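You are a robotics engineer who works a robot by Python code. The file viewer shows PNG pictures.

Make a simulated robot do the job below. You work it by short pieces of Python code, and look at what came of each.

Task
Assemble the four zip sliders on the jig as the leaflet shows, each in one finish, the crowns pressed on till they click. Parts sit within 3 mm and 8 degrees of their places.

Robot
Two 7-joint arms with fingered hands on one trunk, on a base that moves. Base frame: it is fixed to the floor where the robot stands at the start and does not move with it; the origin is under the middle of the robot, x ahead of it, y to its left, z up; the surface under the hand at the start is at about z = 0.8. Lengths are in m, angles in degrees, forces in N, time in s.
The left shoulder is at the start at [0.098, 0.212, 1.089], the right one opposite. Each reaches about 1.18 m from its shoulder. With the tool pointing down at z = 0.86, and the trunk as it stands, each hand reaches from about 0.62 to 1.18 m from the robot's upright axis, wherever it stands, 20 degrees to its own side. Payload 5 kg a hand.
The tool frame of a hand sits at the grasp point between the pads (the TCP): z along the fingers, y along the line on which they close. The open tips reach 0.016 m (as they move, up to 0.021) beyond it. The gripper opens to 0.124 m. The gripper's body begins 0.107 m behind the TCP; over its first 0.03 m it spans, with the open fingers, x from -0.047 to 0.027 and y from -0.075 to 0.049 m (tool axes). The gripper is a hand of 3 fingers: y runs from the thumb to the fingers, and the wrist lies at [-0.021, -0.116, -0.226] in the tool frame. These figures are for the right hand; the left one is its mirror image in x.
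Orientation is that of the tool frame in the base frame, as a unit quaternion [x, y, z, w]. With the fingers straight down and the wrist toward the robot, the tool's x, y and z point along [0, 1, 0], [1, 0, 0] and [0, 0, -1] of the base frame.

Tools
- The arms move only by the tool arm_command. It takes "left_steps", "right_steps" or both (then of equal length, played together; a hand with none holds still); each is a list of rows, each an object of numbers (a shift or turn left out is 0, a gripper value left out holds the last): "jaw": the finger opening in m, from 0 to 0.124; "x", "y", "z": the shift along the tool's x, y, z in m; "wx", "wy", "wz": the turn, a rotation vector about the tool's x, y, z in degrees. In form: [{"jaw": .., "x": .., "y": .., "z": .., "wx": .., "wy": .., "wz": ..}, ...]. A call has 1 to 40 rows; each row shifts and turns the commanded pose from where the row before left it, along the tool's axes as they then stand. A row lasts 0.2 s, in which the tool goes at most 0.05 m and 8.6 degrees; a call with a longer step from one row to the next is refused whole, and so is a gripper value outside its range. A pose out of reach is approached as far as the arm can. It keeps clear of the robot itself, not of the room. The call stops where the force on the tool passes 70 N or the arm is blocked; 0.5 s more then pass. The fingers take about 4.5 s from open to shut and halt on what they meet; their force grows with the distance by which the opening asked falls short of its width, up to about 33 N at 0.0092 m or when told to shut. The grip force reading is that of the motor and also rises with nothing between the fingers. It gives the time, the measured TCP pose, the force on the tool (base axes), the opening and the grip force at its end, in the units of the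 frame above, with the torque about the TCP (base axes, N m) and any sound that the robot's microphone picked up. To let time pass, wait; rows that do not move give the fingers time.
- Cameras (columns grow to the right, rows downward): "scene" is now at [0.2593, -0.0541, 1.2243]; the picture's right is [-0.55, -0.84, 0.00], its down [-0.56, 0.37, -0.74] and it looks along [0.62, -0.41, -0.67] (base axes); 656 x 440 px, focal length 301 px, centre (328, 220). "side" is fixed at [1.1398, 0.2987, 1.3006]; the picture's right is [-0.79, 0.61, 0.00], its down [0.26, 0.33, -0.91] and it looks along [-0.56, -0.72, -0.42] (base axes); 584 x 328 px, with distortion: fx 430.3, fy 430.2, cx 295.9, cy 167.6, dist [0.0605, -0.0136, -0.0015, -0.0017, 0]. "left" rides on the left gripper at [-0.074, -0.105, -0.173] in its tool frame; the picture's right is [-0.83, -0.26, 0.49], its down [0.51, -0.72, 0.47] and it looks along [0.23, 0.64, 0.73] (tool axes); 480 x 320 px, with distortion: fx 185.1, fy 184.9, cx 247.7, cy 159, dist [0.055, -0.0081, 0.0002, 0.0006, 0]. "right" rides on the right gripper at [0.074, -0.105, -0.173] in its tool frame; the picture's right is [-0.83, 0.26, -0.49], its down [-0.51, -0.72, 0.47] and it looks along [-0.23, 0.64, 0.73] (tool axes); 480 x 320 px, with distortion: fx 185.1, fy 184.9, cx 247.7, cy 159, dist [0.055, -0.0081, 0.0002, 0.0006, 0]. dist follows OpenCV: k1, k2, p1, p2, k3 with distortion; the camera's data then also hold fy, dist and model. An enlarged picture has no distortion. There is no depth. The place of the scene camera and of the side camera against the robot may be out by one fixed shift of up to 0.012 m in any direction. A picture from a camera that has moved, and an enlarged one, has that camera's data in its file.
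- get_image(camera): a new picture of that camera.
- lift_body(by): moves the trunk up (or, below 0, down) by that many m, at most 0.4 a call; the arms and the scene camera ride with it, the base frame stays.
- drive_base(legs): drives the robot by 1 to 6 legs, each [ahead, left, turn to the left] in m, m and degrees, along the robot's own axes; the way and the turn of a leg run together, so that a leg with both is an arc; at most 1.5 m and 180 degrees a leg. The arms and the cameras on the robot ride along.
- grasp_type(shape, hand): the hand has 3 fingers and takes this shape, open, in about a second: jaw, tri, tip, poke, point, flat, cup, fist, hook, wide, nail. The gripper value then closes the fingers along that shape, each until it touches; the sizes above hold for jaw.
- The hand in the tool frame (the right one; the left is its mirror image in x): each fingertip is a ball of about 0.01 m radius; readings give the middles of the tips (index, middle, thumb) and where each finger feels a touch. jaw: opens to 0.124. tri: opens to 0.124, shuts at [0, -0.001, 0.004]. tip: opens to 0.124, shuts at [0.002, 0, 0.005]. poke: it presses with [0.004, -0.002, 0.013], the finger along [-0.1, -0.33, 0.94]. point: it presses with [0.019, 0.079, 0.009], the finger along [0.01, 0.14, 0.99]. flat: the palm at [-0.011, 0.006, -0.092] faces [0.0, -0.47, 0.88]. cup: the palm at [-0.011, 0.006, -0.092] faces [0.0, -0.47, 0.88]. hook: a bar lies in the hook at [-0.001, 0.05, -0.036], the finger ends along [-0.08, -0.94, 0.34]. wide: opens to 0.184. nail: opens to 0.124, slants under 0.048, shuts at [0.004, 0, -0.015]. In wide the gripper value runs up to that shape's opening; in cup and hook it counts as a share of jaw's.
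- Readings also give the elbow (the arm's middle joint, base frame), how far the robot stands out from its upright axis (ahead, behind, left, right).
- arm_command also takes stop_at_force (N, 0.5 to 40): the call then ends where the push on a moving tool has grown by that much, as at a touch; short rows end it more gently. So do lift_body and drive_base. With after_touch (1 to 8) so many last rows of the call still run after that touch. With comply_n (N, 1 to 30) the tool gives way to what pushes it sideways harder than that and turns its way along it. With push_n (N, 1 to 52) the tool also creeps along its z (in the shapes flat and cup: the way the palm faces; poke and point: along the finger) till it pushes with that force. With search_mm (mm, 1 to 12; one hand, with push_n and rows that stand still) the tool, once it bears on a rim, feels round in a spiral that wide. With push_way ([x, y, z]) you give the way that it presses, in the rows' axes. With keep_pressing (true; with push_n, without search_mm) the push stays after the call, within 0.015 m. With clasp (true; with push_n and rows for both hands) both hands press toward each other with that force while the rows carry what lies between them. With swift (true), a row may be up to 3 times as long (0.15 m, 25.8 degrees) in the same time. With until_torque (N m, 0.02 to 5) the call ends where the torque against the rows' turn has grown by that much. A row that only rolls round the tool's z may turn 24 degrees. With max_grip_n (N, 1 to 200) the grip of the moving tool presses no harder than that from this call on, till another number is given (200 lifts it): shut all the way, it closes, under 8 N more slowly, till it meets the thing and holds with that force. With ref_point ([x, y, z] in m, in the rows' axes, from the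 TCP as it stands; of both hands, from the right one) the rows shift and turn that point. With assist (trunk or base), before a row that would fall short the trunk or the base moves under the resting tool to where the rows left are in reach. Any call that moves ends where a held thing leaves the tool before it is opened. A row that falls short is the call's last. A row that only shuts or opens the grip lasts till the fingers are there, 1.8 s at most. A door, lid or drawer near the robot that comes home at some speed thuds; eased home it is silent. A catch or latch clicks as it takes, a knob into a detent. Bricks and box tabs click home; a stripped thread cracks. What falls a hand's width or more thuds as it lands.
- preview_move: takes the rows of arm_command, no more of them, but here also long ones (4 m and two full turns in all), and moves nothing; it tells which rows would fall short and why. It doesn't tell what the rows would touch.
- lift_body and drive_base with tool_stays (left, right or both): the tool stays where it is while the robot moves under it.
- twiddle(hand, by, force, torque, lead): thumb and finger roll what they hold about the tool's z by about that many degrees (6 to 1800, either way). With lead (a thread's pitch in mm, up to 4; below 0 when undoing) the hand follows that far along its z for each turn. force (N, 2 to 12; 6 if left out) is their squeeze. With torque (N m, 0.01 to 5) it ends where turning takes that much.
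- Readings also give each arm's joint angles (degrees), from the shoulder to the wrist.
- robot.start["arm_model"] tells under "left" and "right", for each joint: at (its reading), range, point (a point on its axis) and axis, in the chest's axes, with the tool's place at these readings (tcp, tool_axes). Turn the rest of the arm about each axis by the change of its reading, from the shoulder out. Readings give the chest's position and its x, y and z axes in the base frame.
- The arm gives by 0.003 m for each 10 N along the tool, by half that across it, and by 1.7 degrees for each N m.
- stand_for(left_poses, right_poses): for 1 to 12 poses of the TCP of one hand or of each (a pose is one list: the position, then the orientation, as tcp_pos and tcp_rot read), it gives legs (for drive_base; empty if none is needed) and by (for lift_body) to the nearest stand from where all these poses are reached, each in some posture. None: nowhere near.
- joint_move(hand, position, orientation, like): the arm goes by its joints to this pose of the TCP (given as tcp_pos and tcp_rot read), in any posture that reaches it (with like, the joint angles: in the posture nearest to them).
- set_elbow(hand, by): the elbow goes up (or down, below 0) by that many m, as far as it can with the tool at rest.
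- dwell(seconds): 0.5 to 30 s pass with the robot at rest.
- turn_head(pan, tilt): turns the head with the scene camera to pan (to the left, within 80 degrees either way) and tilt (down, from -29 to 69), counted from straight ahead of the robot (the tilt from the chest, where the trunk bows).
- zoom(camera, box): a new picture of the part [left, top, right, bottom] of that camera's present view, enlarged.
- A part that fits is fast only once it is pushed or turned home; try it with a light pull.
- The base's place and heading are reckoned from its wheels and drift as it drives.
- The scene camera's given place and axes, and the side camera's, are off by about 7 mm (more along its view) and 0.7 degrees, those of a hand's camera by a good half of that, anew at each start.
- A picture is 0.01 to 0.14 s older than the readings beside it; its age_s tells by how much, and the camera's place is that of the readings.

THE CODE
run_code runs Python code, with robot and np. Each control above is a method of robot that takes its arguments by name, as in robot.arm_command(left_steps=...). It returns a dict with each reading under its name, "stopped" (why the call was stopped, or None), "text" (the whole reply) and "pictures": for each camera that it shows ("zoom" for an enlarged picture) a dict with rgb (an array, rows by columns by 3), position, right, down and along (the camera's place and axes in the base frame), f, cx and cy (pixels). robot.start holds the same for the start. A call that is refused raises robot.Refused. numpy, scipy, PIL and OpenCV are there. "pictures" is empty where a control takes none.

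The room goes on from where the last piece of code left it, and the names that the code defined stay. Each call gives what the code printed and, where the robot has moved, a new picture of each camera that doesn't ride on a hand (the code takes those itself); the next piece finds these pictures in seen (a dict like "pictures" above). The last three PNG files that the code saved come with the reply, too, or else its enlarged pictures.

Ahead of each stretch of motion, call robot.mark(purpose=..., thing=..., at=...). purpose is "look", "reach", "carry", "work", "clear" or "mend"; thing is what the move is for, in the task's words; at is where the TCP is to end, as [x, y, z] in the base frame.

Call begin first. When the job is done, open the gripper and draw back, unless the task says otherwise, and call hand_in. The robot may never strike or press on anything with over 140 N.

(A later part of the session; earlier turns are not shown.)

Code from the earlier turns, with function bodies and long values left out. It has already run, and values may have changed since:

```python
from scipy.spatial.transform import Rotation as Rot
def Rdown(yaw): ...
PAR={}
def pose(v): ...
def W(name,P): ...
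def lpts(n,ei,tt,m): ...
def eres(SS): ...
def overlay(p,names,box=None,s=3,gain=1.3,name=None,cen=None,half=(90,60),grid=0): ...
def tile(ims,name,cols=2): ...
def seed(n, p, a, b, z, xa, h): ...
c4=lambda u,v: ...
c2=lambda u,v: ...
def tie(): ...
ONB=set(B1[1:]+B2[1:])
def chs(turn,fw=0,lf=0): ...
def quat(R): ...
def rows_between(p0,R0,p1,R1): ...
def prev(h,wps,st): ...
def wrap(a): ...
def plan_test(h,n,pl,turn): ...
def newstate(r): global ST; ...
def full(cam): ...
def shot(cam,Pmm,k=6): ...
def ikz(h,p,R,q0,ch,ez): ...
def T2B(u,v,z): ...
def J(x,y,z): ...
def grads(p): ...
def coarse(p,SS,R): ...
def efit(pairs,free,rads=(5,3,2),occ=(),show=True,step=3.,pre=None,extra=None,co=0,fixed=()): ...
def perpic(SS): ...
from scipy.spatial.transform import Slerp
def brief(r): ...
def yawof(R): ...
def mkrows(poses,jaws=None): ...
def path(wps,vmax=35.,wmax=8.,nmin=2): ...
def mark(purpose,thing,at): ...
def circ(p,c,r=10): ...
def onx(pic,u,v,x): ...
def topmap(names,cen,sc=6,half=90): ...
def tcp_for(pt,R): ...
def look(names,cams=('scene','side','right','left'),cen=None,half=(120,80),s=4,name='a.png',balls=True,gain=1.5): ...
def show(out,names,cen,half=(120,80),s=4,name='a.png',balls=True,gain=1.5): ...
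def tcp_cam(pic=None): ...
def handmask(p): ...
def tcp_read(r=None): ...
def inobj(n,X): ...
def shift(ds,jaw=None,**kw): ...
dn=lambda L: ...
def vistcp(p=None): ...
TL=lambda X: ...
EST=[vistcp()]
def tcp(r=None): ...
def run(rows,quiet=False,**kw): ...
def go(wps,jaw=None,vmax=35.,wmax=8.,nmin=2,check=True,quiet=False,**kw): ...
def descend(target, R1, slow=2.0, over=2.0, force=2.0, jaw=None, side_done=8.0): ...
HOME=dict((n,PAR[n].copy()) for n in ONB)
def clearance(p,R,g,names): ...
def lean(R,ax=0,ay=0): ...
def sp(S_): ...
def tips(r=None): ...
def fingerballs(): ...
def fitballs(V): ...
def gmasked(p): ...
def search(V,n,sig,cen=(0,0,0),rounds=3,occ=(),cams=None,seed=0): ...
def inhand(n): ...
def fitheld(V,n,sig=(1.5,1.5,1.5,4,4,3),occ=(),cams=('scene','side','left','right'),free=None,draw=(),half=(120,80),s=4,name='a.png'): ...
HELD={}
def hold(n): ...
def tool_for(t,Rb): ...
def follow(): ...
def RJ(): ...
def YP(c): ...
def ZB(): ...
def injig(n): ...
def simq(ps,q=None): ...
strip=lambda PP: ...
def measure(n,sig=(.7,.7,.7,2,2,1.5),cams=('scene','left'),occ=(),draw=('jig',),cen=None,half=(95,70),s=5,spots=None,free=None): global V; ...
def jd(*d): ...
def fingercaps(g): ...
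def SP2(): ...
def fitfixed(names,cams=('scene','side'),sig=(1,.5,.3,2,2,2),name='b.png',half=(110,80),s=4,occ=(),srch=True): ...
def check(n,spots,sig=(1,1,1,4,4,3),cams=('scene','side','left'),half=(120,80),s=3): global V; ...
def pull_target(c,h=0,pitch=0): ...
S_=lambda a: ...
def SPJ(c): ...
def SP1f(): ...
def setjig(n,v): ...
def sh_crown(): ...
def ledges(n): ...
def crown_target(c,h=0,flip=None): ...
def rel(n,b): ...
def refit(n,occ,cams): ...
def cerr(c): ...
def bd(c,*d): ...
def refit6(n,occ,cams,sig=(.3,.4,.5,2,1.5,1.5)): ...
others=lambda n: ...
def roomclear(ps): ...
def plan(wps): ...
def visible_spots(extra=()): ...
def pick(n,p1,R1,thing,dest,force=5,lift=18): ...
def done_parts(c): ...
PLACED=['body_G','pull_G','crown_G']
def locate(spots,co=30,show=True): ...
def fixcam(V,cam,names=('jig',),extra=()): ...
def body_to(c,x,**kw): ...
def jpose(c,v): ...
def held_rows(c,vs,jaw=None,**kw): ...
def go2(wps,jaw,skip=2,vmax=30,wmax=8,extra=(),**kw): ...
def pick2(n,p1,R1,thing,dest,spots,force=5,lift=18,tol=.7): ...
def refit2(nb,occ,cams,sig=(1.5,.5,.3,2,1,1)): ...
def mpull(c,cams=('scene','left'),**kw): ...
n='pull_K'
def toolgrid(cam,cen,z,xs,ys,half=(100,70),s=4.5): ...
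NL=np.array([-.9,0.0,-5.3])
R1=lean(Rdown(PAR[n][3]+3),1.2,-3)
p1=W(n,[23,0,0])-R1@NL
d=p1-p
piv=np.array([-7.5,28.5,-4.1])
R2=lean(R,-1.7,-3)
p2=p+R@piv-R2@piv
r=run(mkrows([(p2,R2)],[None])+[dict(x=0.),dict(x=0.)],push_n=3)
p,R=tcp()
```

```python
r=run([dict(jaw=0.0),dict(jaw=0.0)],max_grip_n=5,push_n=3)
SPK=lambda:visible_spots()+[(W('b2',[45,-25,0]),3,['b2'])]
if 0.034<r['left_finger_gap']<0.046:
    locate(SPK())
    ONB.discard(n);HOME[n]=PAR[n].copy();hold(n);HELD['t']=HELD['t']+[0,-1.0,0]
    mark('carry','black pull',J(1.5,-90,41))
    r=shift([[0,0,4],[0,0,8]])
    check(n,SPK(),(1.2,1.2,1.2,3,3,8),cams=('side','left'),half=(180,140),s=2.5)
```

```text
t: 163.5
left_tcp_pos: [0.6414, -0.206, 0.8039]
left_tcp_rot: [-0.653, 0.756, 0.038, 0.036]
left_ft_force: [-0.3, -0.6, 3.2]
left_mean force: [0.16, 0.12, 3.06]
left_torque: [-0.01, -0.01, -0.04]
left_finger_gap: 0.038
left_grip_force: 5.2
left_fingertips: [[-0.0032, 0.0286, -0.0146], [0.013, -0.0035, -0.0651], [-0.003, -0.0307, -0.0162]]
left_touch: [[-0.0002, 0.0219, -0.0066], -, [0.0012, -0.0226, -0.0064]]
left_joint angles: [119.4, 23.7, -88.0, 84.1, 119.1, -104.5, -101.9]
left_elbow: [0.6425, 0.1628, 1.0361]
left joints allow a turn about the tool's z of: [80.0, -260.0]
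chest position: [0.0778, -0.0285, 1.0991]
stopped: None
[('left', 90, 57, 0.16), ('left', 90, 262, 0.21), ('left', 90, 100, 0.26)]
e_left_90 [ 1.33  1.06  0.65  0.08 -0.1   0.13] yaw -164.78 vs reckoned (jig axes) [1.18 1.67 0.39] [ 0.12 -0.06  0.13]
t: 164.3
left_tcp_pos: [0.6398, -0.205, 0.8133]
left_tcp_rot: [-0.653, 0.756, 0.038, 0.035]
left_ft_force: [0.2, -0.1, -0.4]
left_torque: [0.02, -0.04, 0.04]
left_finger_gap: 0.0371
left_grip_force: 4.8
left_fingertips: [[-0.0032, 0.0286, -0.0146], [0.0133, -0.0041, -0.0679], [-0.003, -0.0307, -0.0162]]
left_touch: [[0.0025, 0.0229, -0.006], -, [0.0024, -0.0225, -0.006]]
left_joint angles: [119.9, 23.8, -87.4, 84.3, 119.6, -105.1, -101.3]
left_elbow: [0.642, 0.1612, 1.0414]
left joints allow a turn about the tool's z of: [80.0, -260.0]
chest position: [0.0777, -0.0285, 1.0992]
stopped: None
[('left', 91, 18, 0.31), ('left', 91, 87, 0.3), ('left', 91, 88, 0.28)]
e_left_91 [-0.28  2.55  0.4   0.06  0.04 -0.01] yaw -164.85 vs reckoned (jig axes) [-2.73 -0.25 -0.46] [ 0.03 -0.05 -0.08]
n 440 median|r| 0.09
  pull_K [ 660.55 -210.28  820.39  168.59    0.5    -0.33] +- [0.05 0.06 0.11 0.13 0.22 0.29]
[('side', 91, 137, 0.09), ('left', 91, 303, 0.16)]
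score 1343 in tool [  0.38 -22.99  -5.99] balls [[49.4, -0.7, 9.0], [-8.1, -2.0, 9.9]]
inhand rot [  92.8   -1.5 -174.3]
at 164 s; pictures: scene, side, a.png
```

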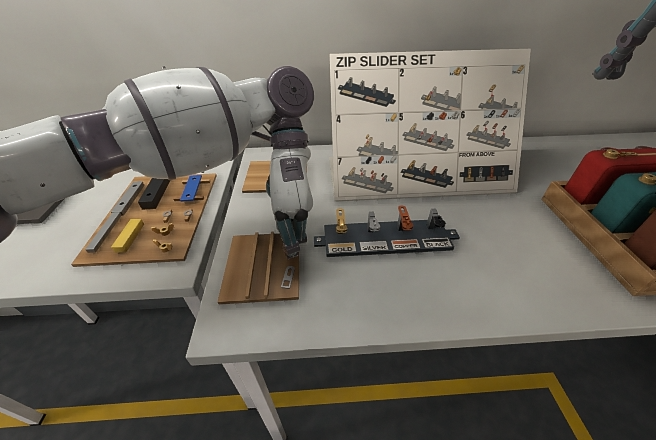

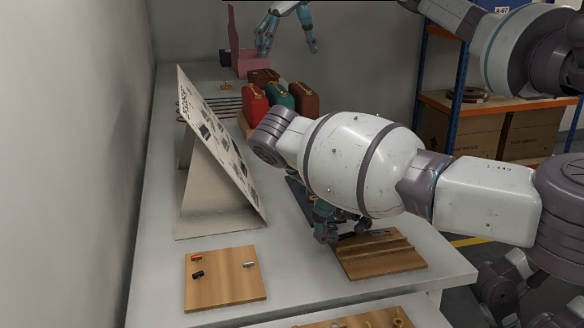

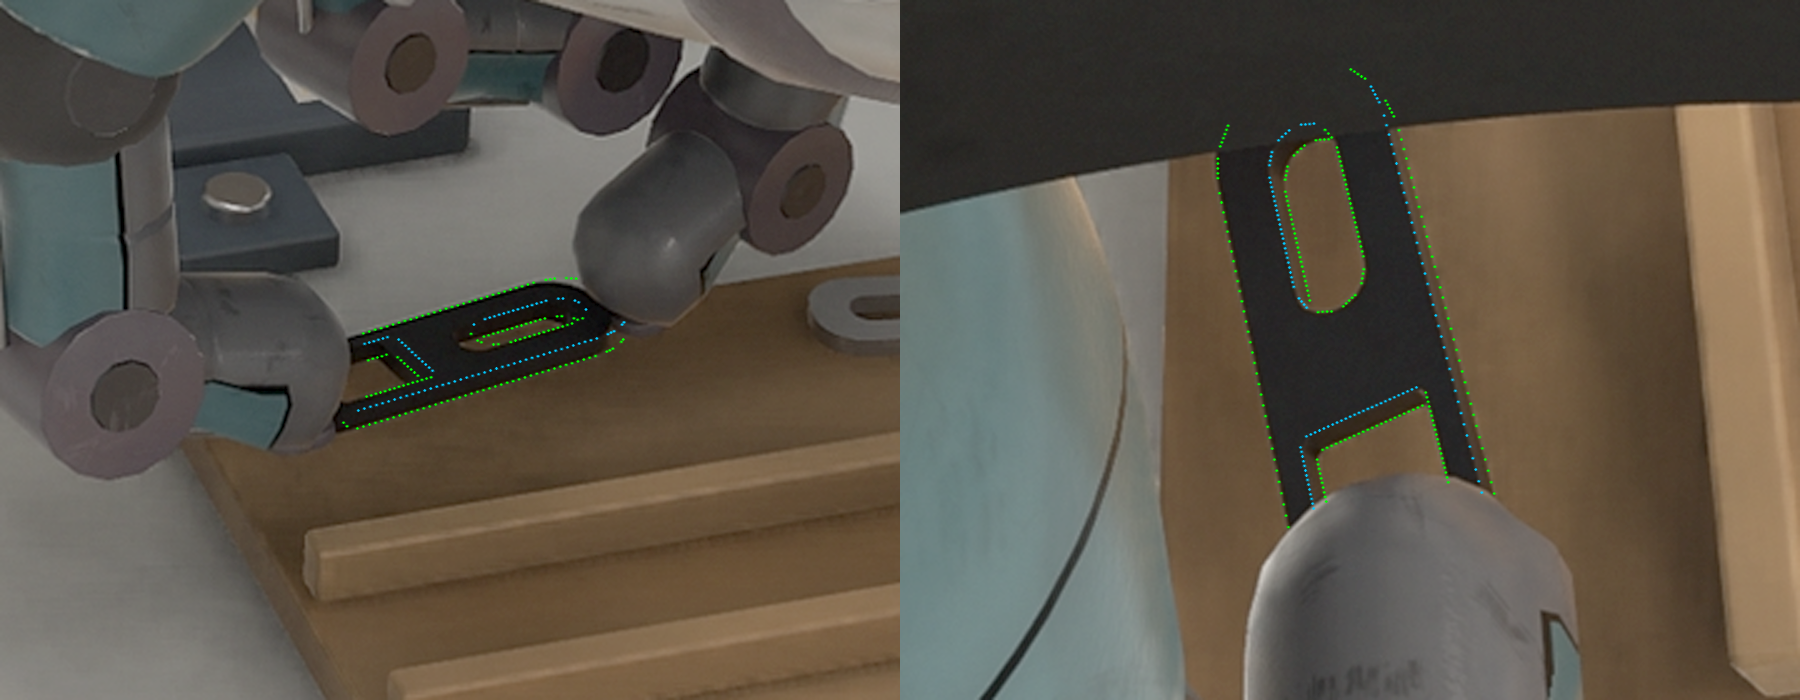

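```python
EST[0]=(tcp()[0]+jd(2.2,.2,.3),tcp()[1])
c='K';p,R=tcp();xb=injig('body_K')[0]
t_,R_=jpose(c,[xb-13.1,0,42.3+15,0,9.3,0]);print('round end z',inobj('jig',t_+R_@[46,0,0]))
pe,Re=tool_for(t_,R_);pf,Rf=tool_for(*jpose(c,[xb-13.1,0,42.3+6.1,0,9.3,0]));sl=Slerp([0,1],Rot.from_matrix([R,Re]));print(yawof(Re),yawof(S_(.5)),pe)
wps=[(p+jd(0,-8,36),S_(.08)),(J(-14,130,80),S_(.3)),(J(-6,10,84),S_(.68)),(pe+jd(-1,18,24),S_(.94)),(pe,Re)]
plan(wps+[(pf,Rf)]);ps=path(wps,28,7.5,2);print(len(ps),robot.preview_move(left_steps=mkrows(ps+[(pf,Rf)],[None]*(len(ps)+1)))['text'])
for q in ps: print(np.round(inobj('jig',q[0]),1),round(yawof(q[1]),1),np.round(q[1][2],2),clearance(q[0],q[1],38,PLACED+['b2']))
```

```text
round end z [ 23.9868 -89.9989  49.8662]
3.0671799235843196 -81.1756456760283 [ 544.6272 -473.7235  859.5482]
room [93, 203, 80, 102] q [ 145.    3. -109.   99.   75.  -68.  103.] min elbow z 1.05 True
24 every row is in reach
left fingertips at the last pose, as now bent (base frame): [[0.574, -0.487, 0.858], [0.558, -0.458, 0.915], [0.519, -0.465, 0.869]]
[-18.7 191.8  13.8] -161.6 [-0.11  0.01 -0.99] {}
[-18.6 187.4  34.1] -154.3 [-0.12  0.01 -0.99] {}
[-18.4 181.   47. ] -147.0 [-0.13  0.   -0.99] {}
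[-17.7 171.7  58.2] -139.7 [-0.14 -0.   -0.99] {}
[-16.7 160.4  67.7] -132.3 [-0.14 -0.01 -0.99] {}
[-15.5 147.9  75. ] -125.0 [-0.15 -0.02 -0.99] {}
[-14.4 135.2  79.3] -117.7 [-0.16 -0.02 -0.99] {}
[-13.5 122.9  80.5] -110.4 [-0.16 -0.03 -0.99] {}
[-12.5 110.   81.3] -103.1 [-0.16 -0.04 -0.99] {}
[-11.6  96.6  82.1] -95.8 [-0.17 -0.05 -0.98] {}
[-10.7  82.7  82.6] -88.5 [-0.17 -0.06 -0.98] {}
[-9.8 68.6 83.1] -81.2 [-0.17 -0.07 -0.98] {}
[-8.9 54.2 83.5] -73.9 [-0.16 -0.08 -0.98] {}
[-8.  39.9 83.8] -66.5 [-0.16 -0.09 -0.98] {}
[-7.  25.6 83.9] -59.2 [-0.16 -0.1  -0.98] {}
[-6.1 11.7 84. ] -51.8 [-0.15 -0.11 -0.98] {}
[-5.2 -2.2 83.8] -44.5 [-0.15 -0.11 -0.98] {}
[ -4.2 -16.   82.9] -37.1 [-0.14 -0.12 -0.98] {}
[ -3.2 -29.9  81.5] -29.8 [-0.13 -0.13 -0.98] {}
[ -2.3 -43.7  79.2] -22.4 [-0.12 -0.13 -0.98] {}
[ -1.4 -57.4  76.3] -15.0 [-0.11 -0.14 -0.98] {}
[ -0.5 -70.8  72.5] -7.6 [-0.1  -0.14 -0.98] {}
[  0.2 -84.   57.8] -0.2 [-0.1  -0.14 -0.99] {}
[  0.5 -89.8  48.2] 3.1 [-0.09 -0.14 -0.99] {}
at 164 s; pictures: scene, side
```

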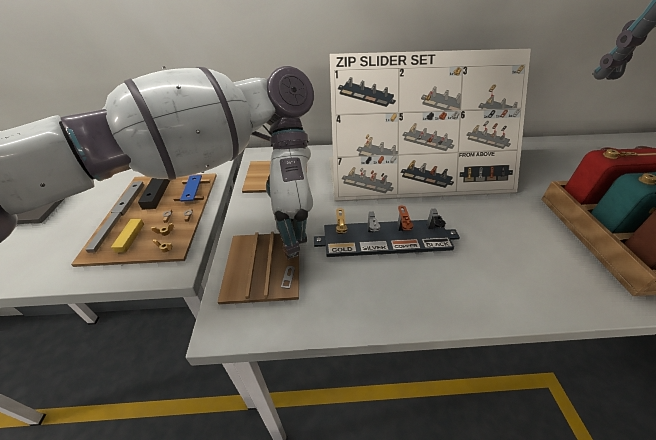

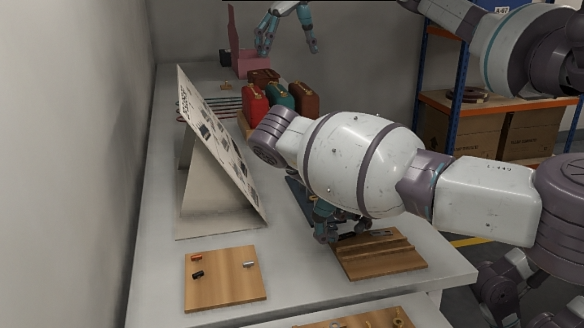

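```python
wps=[(p+jd(-2,-8,36),S_(.08)),(J(-40,130,78),S_(.3)),(J(-44,10,82),S_(.68)),(pe+jd(-10,16,24),S_(.94)),(pe,Re)]
if plan(wps):
    mark('carry','black pull',pf)
    r=go(wps,vmax=28,wmax=7.5)
    locate(SPJ(c));follow();V=look([n,'body_K','jig'],cams=('scene','side','right','left'),cen=W(n,[15,0,-4]),half=(180,120),s=2.5)
```

```text
room [93, 203, 84, 106] q [ 144.    4. -107.   99.   75.  -70.  102.] min elbow z 1.05 True
t: 169.6
left_tcp_pos: [0.5457, -0.4737, 0.8584]
left_tcp_rot: [0.816, 0.572, -0.076, -0.034]
left_ft_force: [-1.2, 0.1, 0.8]
left_torque: [0.01, 0.03, -0.03]
left_finger_gap: 0.0371
left_grip_force: 5.2
left_fingertips: [[-0.0032, 0.0286, -0.0146], [0.0133, -0.0041, -0.0679], [-0.0024, -0.0296, -0.0164]]
left_touch: [[0.0014, 0.0231, -0.0065], -, [0.0025, -0.0231, -0.0056]]
left_joint angles: [142.2, 3.8, -106.1, 98.7, 73.8, -71.5, 101.6]
left_elbow: [0.5989, 0.0049, 1.2142]
left joints allow a turn about the tool's z of: [230.0, -110.0]
chest position: [0.0778, -0.0286, 1.0998]
stopped: None
rows 24 read err mm [ 0.45 -2.24 -1.65] deg [0.24 0.11 0.06]
[('left', 92, 159, 0.1), ('left', 92, 392, 0.11), ('left', 92, 264, 0.11)]
e_left_92 [-0.61  1.8   0.5   0.07  0.07  0.  ] yaw 3.16 vs reckoned (jig axes) [-0.29 -0.35 -1.23] [0.21 0.29 0.06]
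at 170 s; pictures: scene, side, a.png
```

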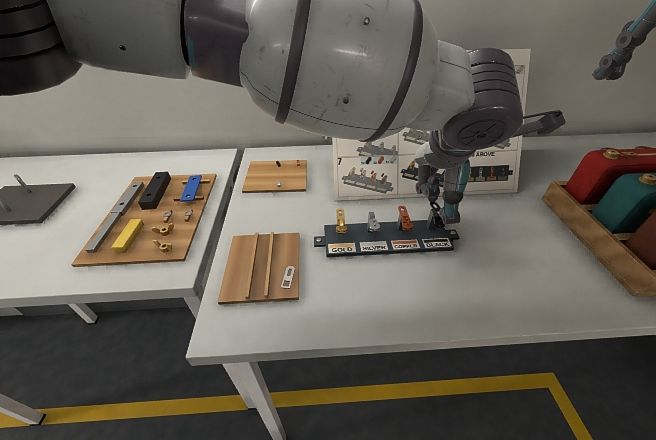

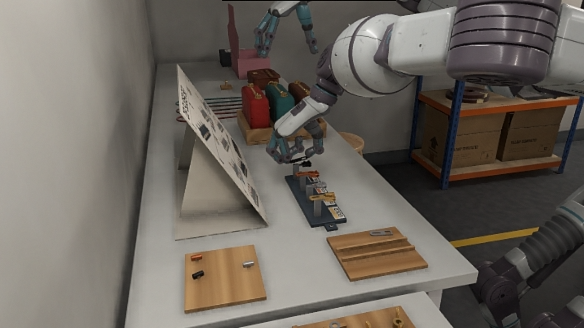

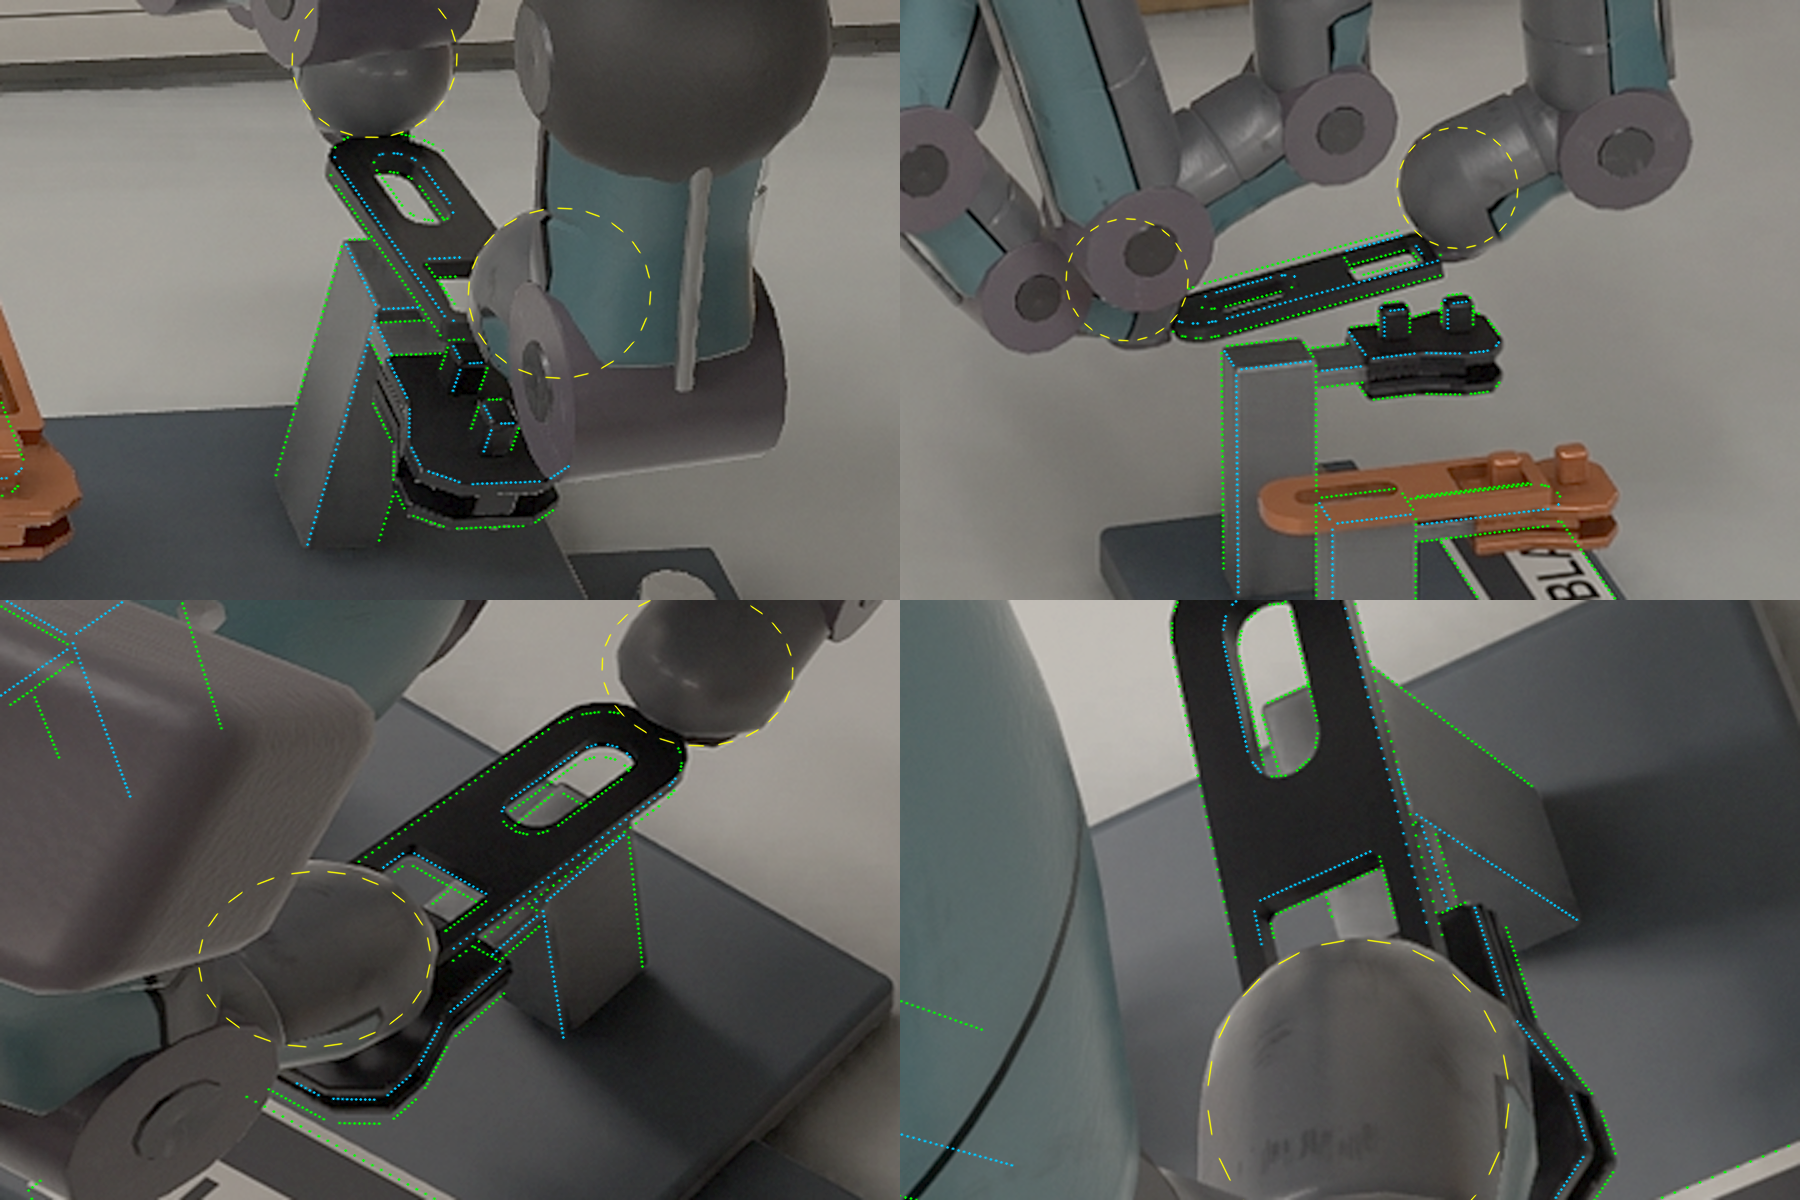

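```python
def mlong(c):
    n='pull_'+c;measure(n,(.8,.8,.8,2,2,5),cams=('scene','side','left'),occ=['body_'+c],half=(130,90),s=3.5,cen=(12,0,-2))
    v=injig(n);t,Rr=pose(PAR[n]);e=[inobj('jig',t+Rr@[(13.84-v[0])/np.cos(np.radians(v[4])),y,0])[2]-42.36 for y in(-4.9,4.9)]
    print('bar vs body x',round(v[0]-injig('body_'+c)[0],2),'bar height',round(v[2]-42.25,2),'gap over post edge',np.round(e,2))
mlong(c);v0=injig(n);v1=np.array([xb-13.1,-.1,42.3+8.6,0,9.3,0])
r=held_rows(c,[(v0+v1)/2,v1],stop_at_force=3,quiet=True);mlong(c)
```

```text
[('left', 92, 161, 0.11), ('left', 92, 401, 0.1), ('left', 92, 272, 0.11)]
e_left_92 [-0.56  1.81  0.54  0.06  0.08  0.  ] yaw 3.16 vs reckoned (jig axes) [0.01 0.   0.02] [-0.01  0.01 -0.  ]
e_scene_92 [ 0.22 -0.03  0.02  0.    0.02 -0.02] [('scene', 92, 297, 0.11), ('scene', 92, 494, 0.11)]
e_side_92 [-0.    0.03 -0.   -0.01  0.01  0.  ] [('side', 92, 256, 0.16)]
n 689 median|r| 0.13
  pull_K [ 524.39 -465.31  866.8   -23.45    9.48    1.49] +- [0.04 0.04 0.05 0.09 0.11 0.26]
[('scene', 92, 171, 0.21), ('side', 92, 194, 0.2), ('left', 92, 324, 0.17)]
score 1846 in tool [  0.68 -22.6   -5.31] balls [[51.0, -1.1, 9.7], [-7.6, -2.7, 10.4]]
IN JIG [-21.38  -0.15  55.45   0.06   9.48   1.49] inhand rot [  92.9   -1.4 -173. ]
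bar vs body x -13.07 bar height 13.2 gap over post edge [7.08 7.33]
[('left', 93, 143, 0.1), ('left', 93, 402, 0.09), ('left', 93, 281, 0.14)]
e_left_93 [-2.31  1.84 -0.38 -0.    0.07 -0.02] yaw 3.38 vs reckoned (jig axes) [-0.27 -0.29  0.87] [ 0.09 -0.1   0.24]
e_scene_93 [ 0.15  0.16  0.09  0.    0.02 -0.  ] [('scene', 93, 325, 0.1), ('scene', 93, 498, 0.12)]
e_side_93 [-0.01  0.06 -0.01 -0.01  0.01  0.  ] [('side', 93, 274, 0.19)]
n 704 median|r| 0.15
  pull_K [ 523.99 -465.52  863.04  -23.26    9.21   -0.25] +- [0.03 0.04 0.05 0.09 0.11 0.27]
[('scene', 93, 159, 0.16), ('side', 93, 218, 0.26), ('left', 93, 327, 0.19)]
score 1818 in tool [  0.68 -22.56  -5.27] balls [[50.6, -1.2, 10.2], [-7.5, -2.5, 10.8]]
IN JIG [-21.66  -0.5   51.68   0.25   9.21  -0.25] inhand rot [  92.9   -1.4 -173.4]
bar vs body x -13.35 bar height 9.43 gap over post edge [3.59 3.55]
at 170 s; pictures: scene, side, a.png
```

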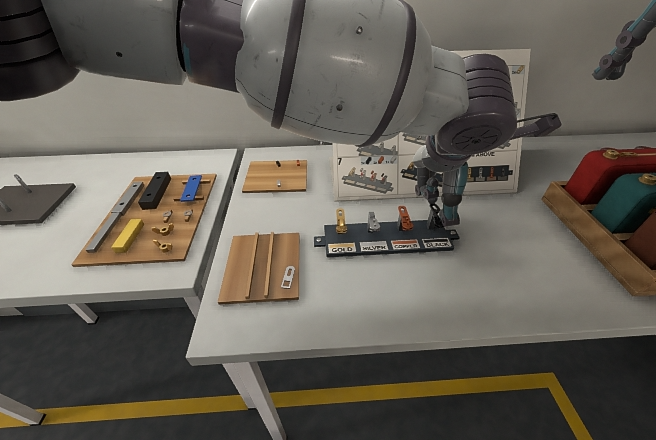

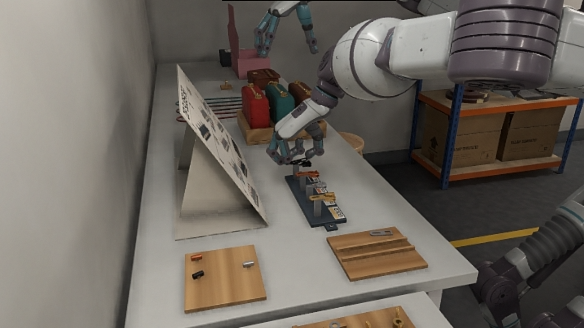

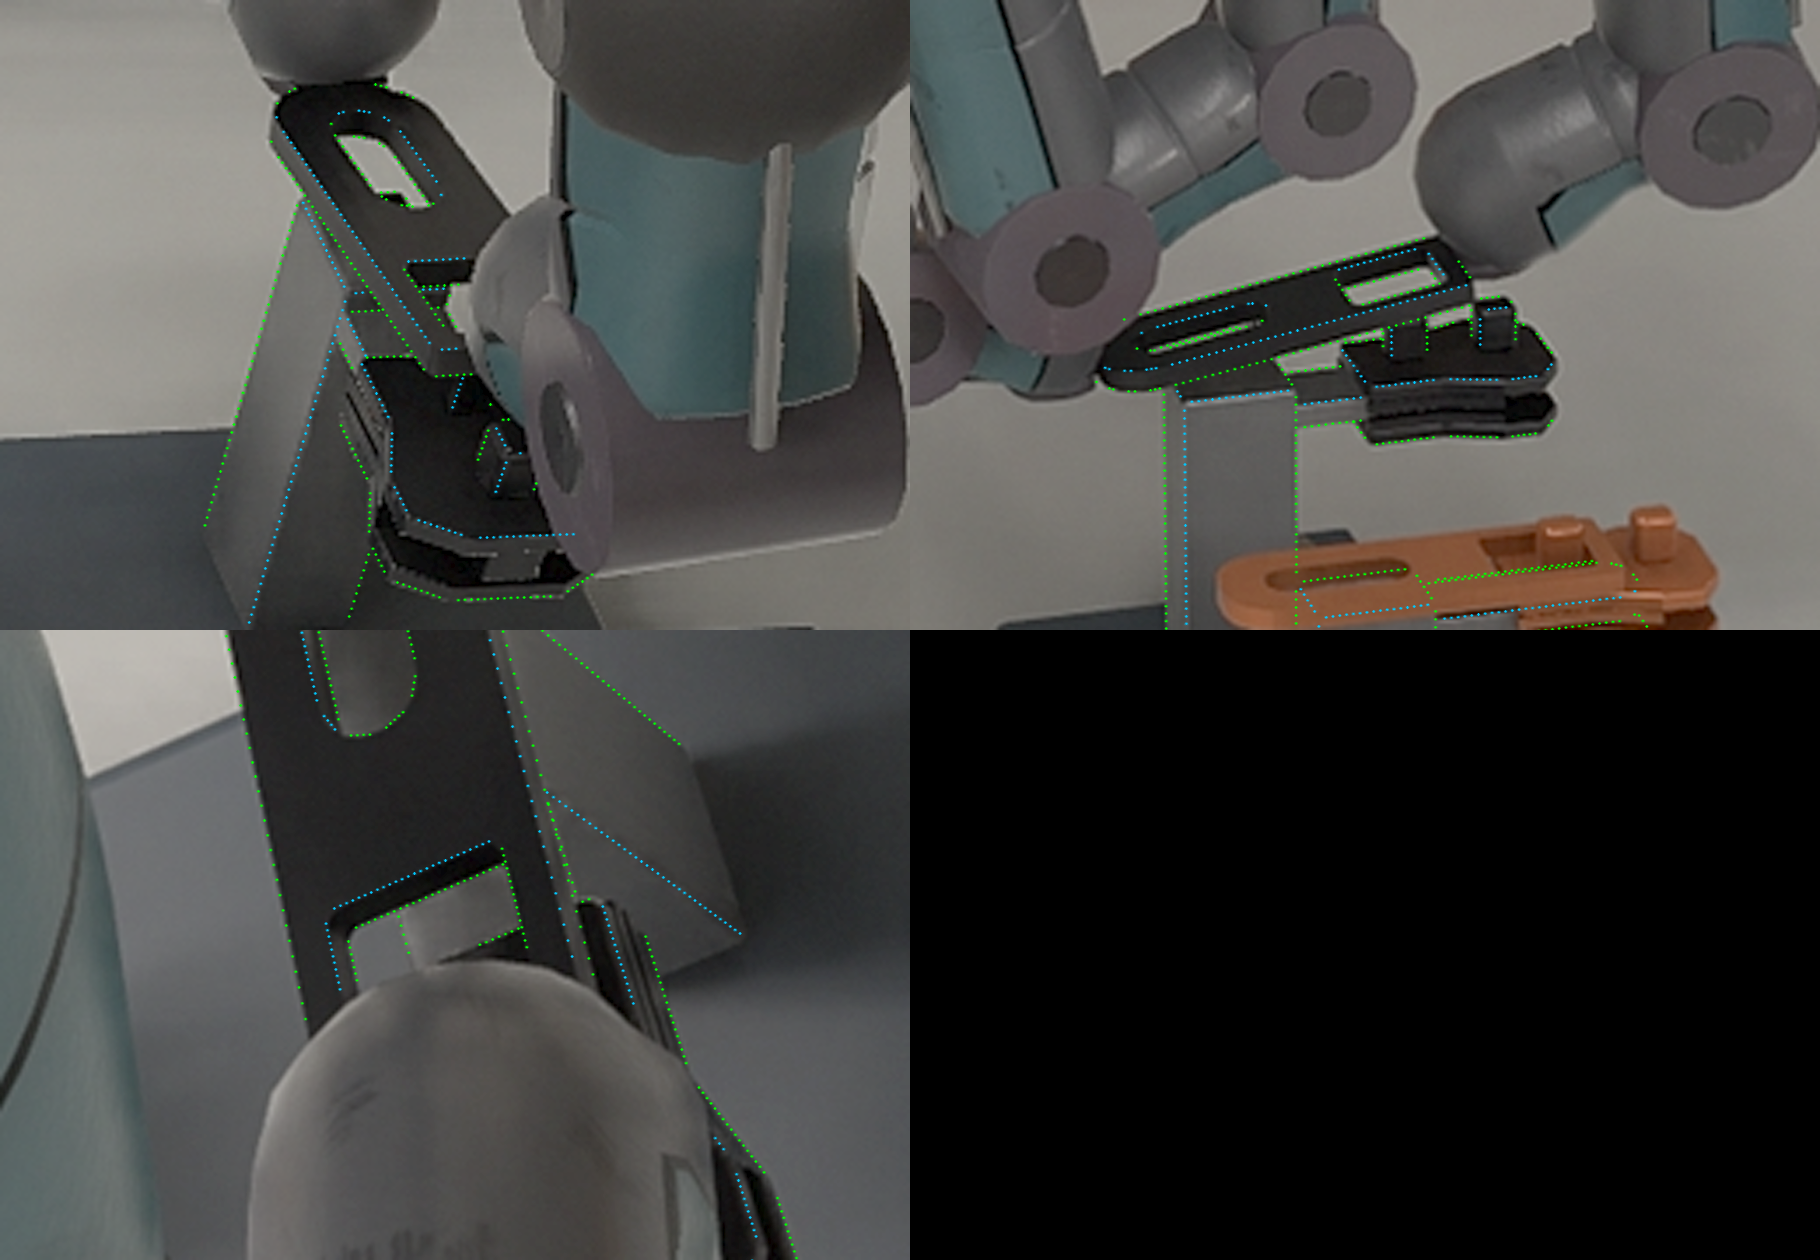

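```python
r=shift([jd(.15,.15,-1.6),jd(.1,.1,-1.3)],stop_at_force=3,quiet=True);mlong(c)
```

```text
[('left', 94, 135, 0.1), ('left', 94, 398, 0.08), ('left', 94, 273, 0.1)]
e_left_94 [-1.52  1.94  0.02 -0.02  0.11 -0.06] yaw 3.37 vs reckoned (jig axes) [-0.13  0.49 -0.34] [ 0.03 -0.02 -0.01]
e_scene_94 [ 0.15  0.11  0.02 -0.    0.02 -0.01] [('scene', 94, 344, 0.1), ('scene', 94, 502, 0.12)]
e_side_94 [ 0.04  0.07 -0.07 -0.    0.    0.  ] [('side', 94, 283, 0.2)]
n 671 median|r| 0.15
  pull_K [ 524.43 -464.87  859.68  -23.29    9.12    0.06] +- [0.04 0.04 0.06 0.09 0.11 0.29]
[('scene', 94, 166, 0.19), ('side', 94, 213, 0.36), ('left', 94, 292, 0.2)]
score 1771 in tool [  0.72 -22.52  -5.18] balls [[50.5, -1.2, 10.2], [-7.4, -2.3, 10.9]]
IN JIG [-21.52   0.27  48.33   0.22   9.12   0.06] inhand rot [  92.9   -1.3 -173.1]
bar vs body x -13.21 bar height 6.08 gap over post edge [0.29 0.3 ]
at 171 s; pictures: scene, side, a.png
```

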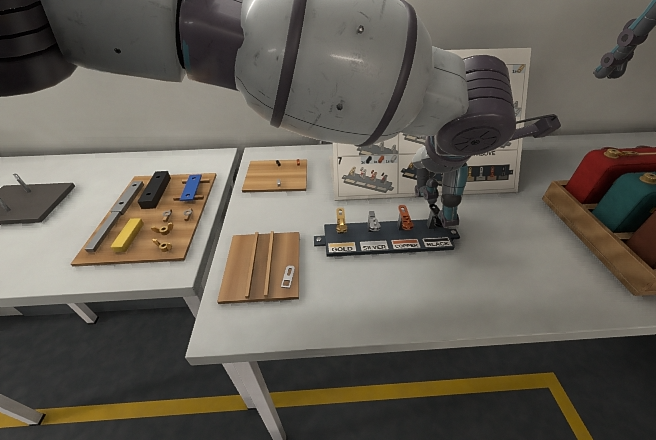

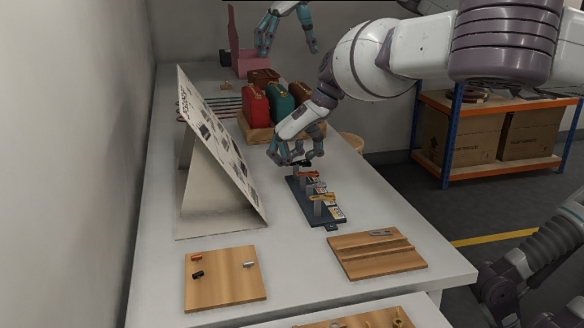

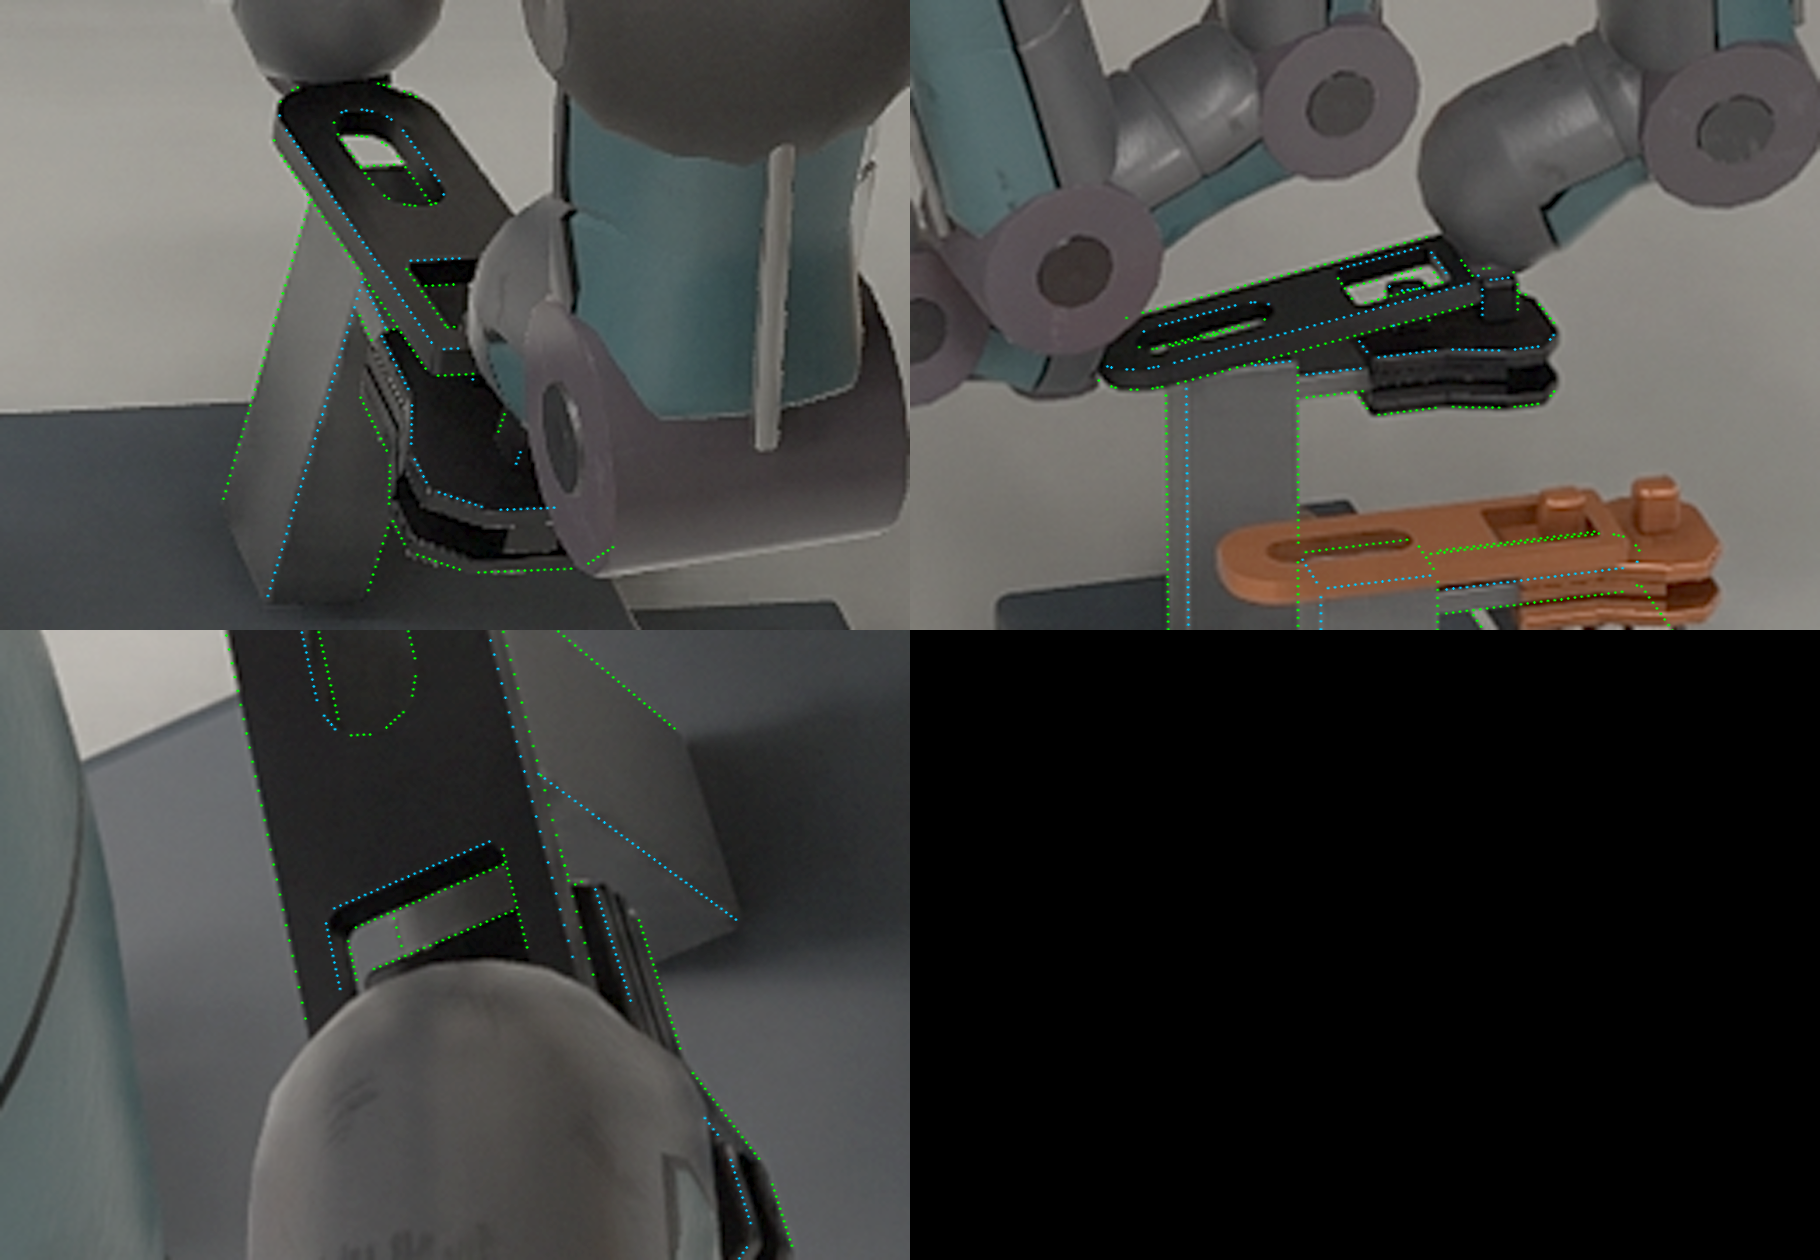

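```python
mark('clear','black pull',tcp()[0]+[0,0,20])
r=shift([[0,0,.5]],jaw=0.047);HELD.clear()
setjig(n,[-21.7,.2,42.3,0,0,0]);PLACED.append(n)
locate(SPJ(c));fitfixed([n,'body_K'],cams=('scene','side','left'),sig=(1.2,1,.3,2,1,1),half=(130,90),s=3.5,name='a.png');
```

```text
t: 172.5
left_tcp_pos: [0.5467, -0.4749, 0.8499]
left_tcp_rot: [0.814, 0.573, -0.086, -0.025]
left_ft_force: [0.1, -0.4, 0.3]
left_torque: [0.01, 0.01, 0.01]
left_finger_gap: 0.0478
left_grip_force: 0.0
left_fingertips: [[-0.0036, 0.0339, -0.0145], [0.0127, -0.0049, -0.0587], [-0.0033, -0.0339, -0.0159]]
left_joint angles: [142.2, 4.2, -106.8, 99.5, 72.8, -70.0, 103.3]
left_elbow: [0.6028, 0.0058, 1.2085]
left joints allow a turn about the tool's z of: [230.0, -110.0]
chest position: [0.0772, -0.0288, 1.0992]
stopped: None
[('left', 95, 101, 0.08), ('left', 95, 384, 0.1), ('left', 95, 244, 0.12)]
e_left_95 [-1.62  1.88 -0.14 -0.03  0.11 -0.06] yaw 3.37 vs reckoned (jig axes) [ 0.04 -0.29 -0.76] [-0.   -0.01 -0.  ]
e_scene_95 [-0.02  0.05  0.07  0.01 -0.    0.  ] [('scene', 95, 387, 0.09)]
e_side_95 [ 0.01  0.05 -0.02 -0.    0.01  0.  ] [('side', 95, 299, 0.19)]
[('scene', 95, 216, 0.2), ('side', 95, 184, 0.19), ('left', 95, 326, 0.27)]
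pull_K IN JIG [-22.19  -0.05  42.21   0.35  -0.22   0.56]
[('scene', 95, 89, 0.54), ('side', 95, 92, 0.24), ('left', 95, 73, 0.55)]
body_K IN JIG [-8.3   0.53 34.76  1.73 -1.03  2.19]
at 173 s; pictures: scene, side, a.png
```

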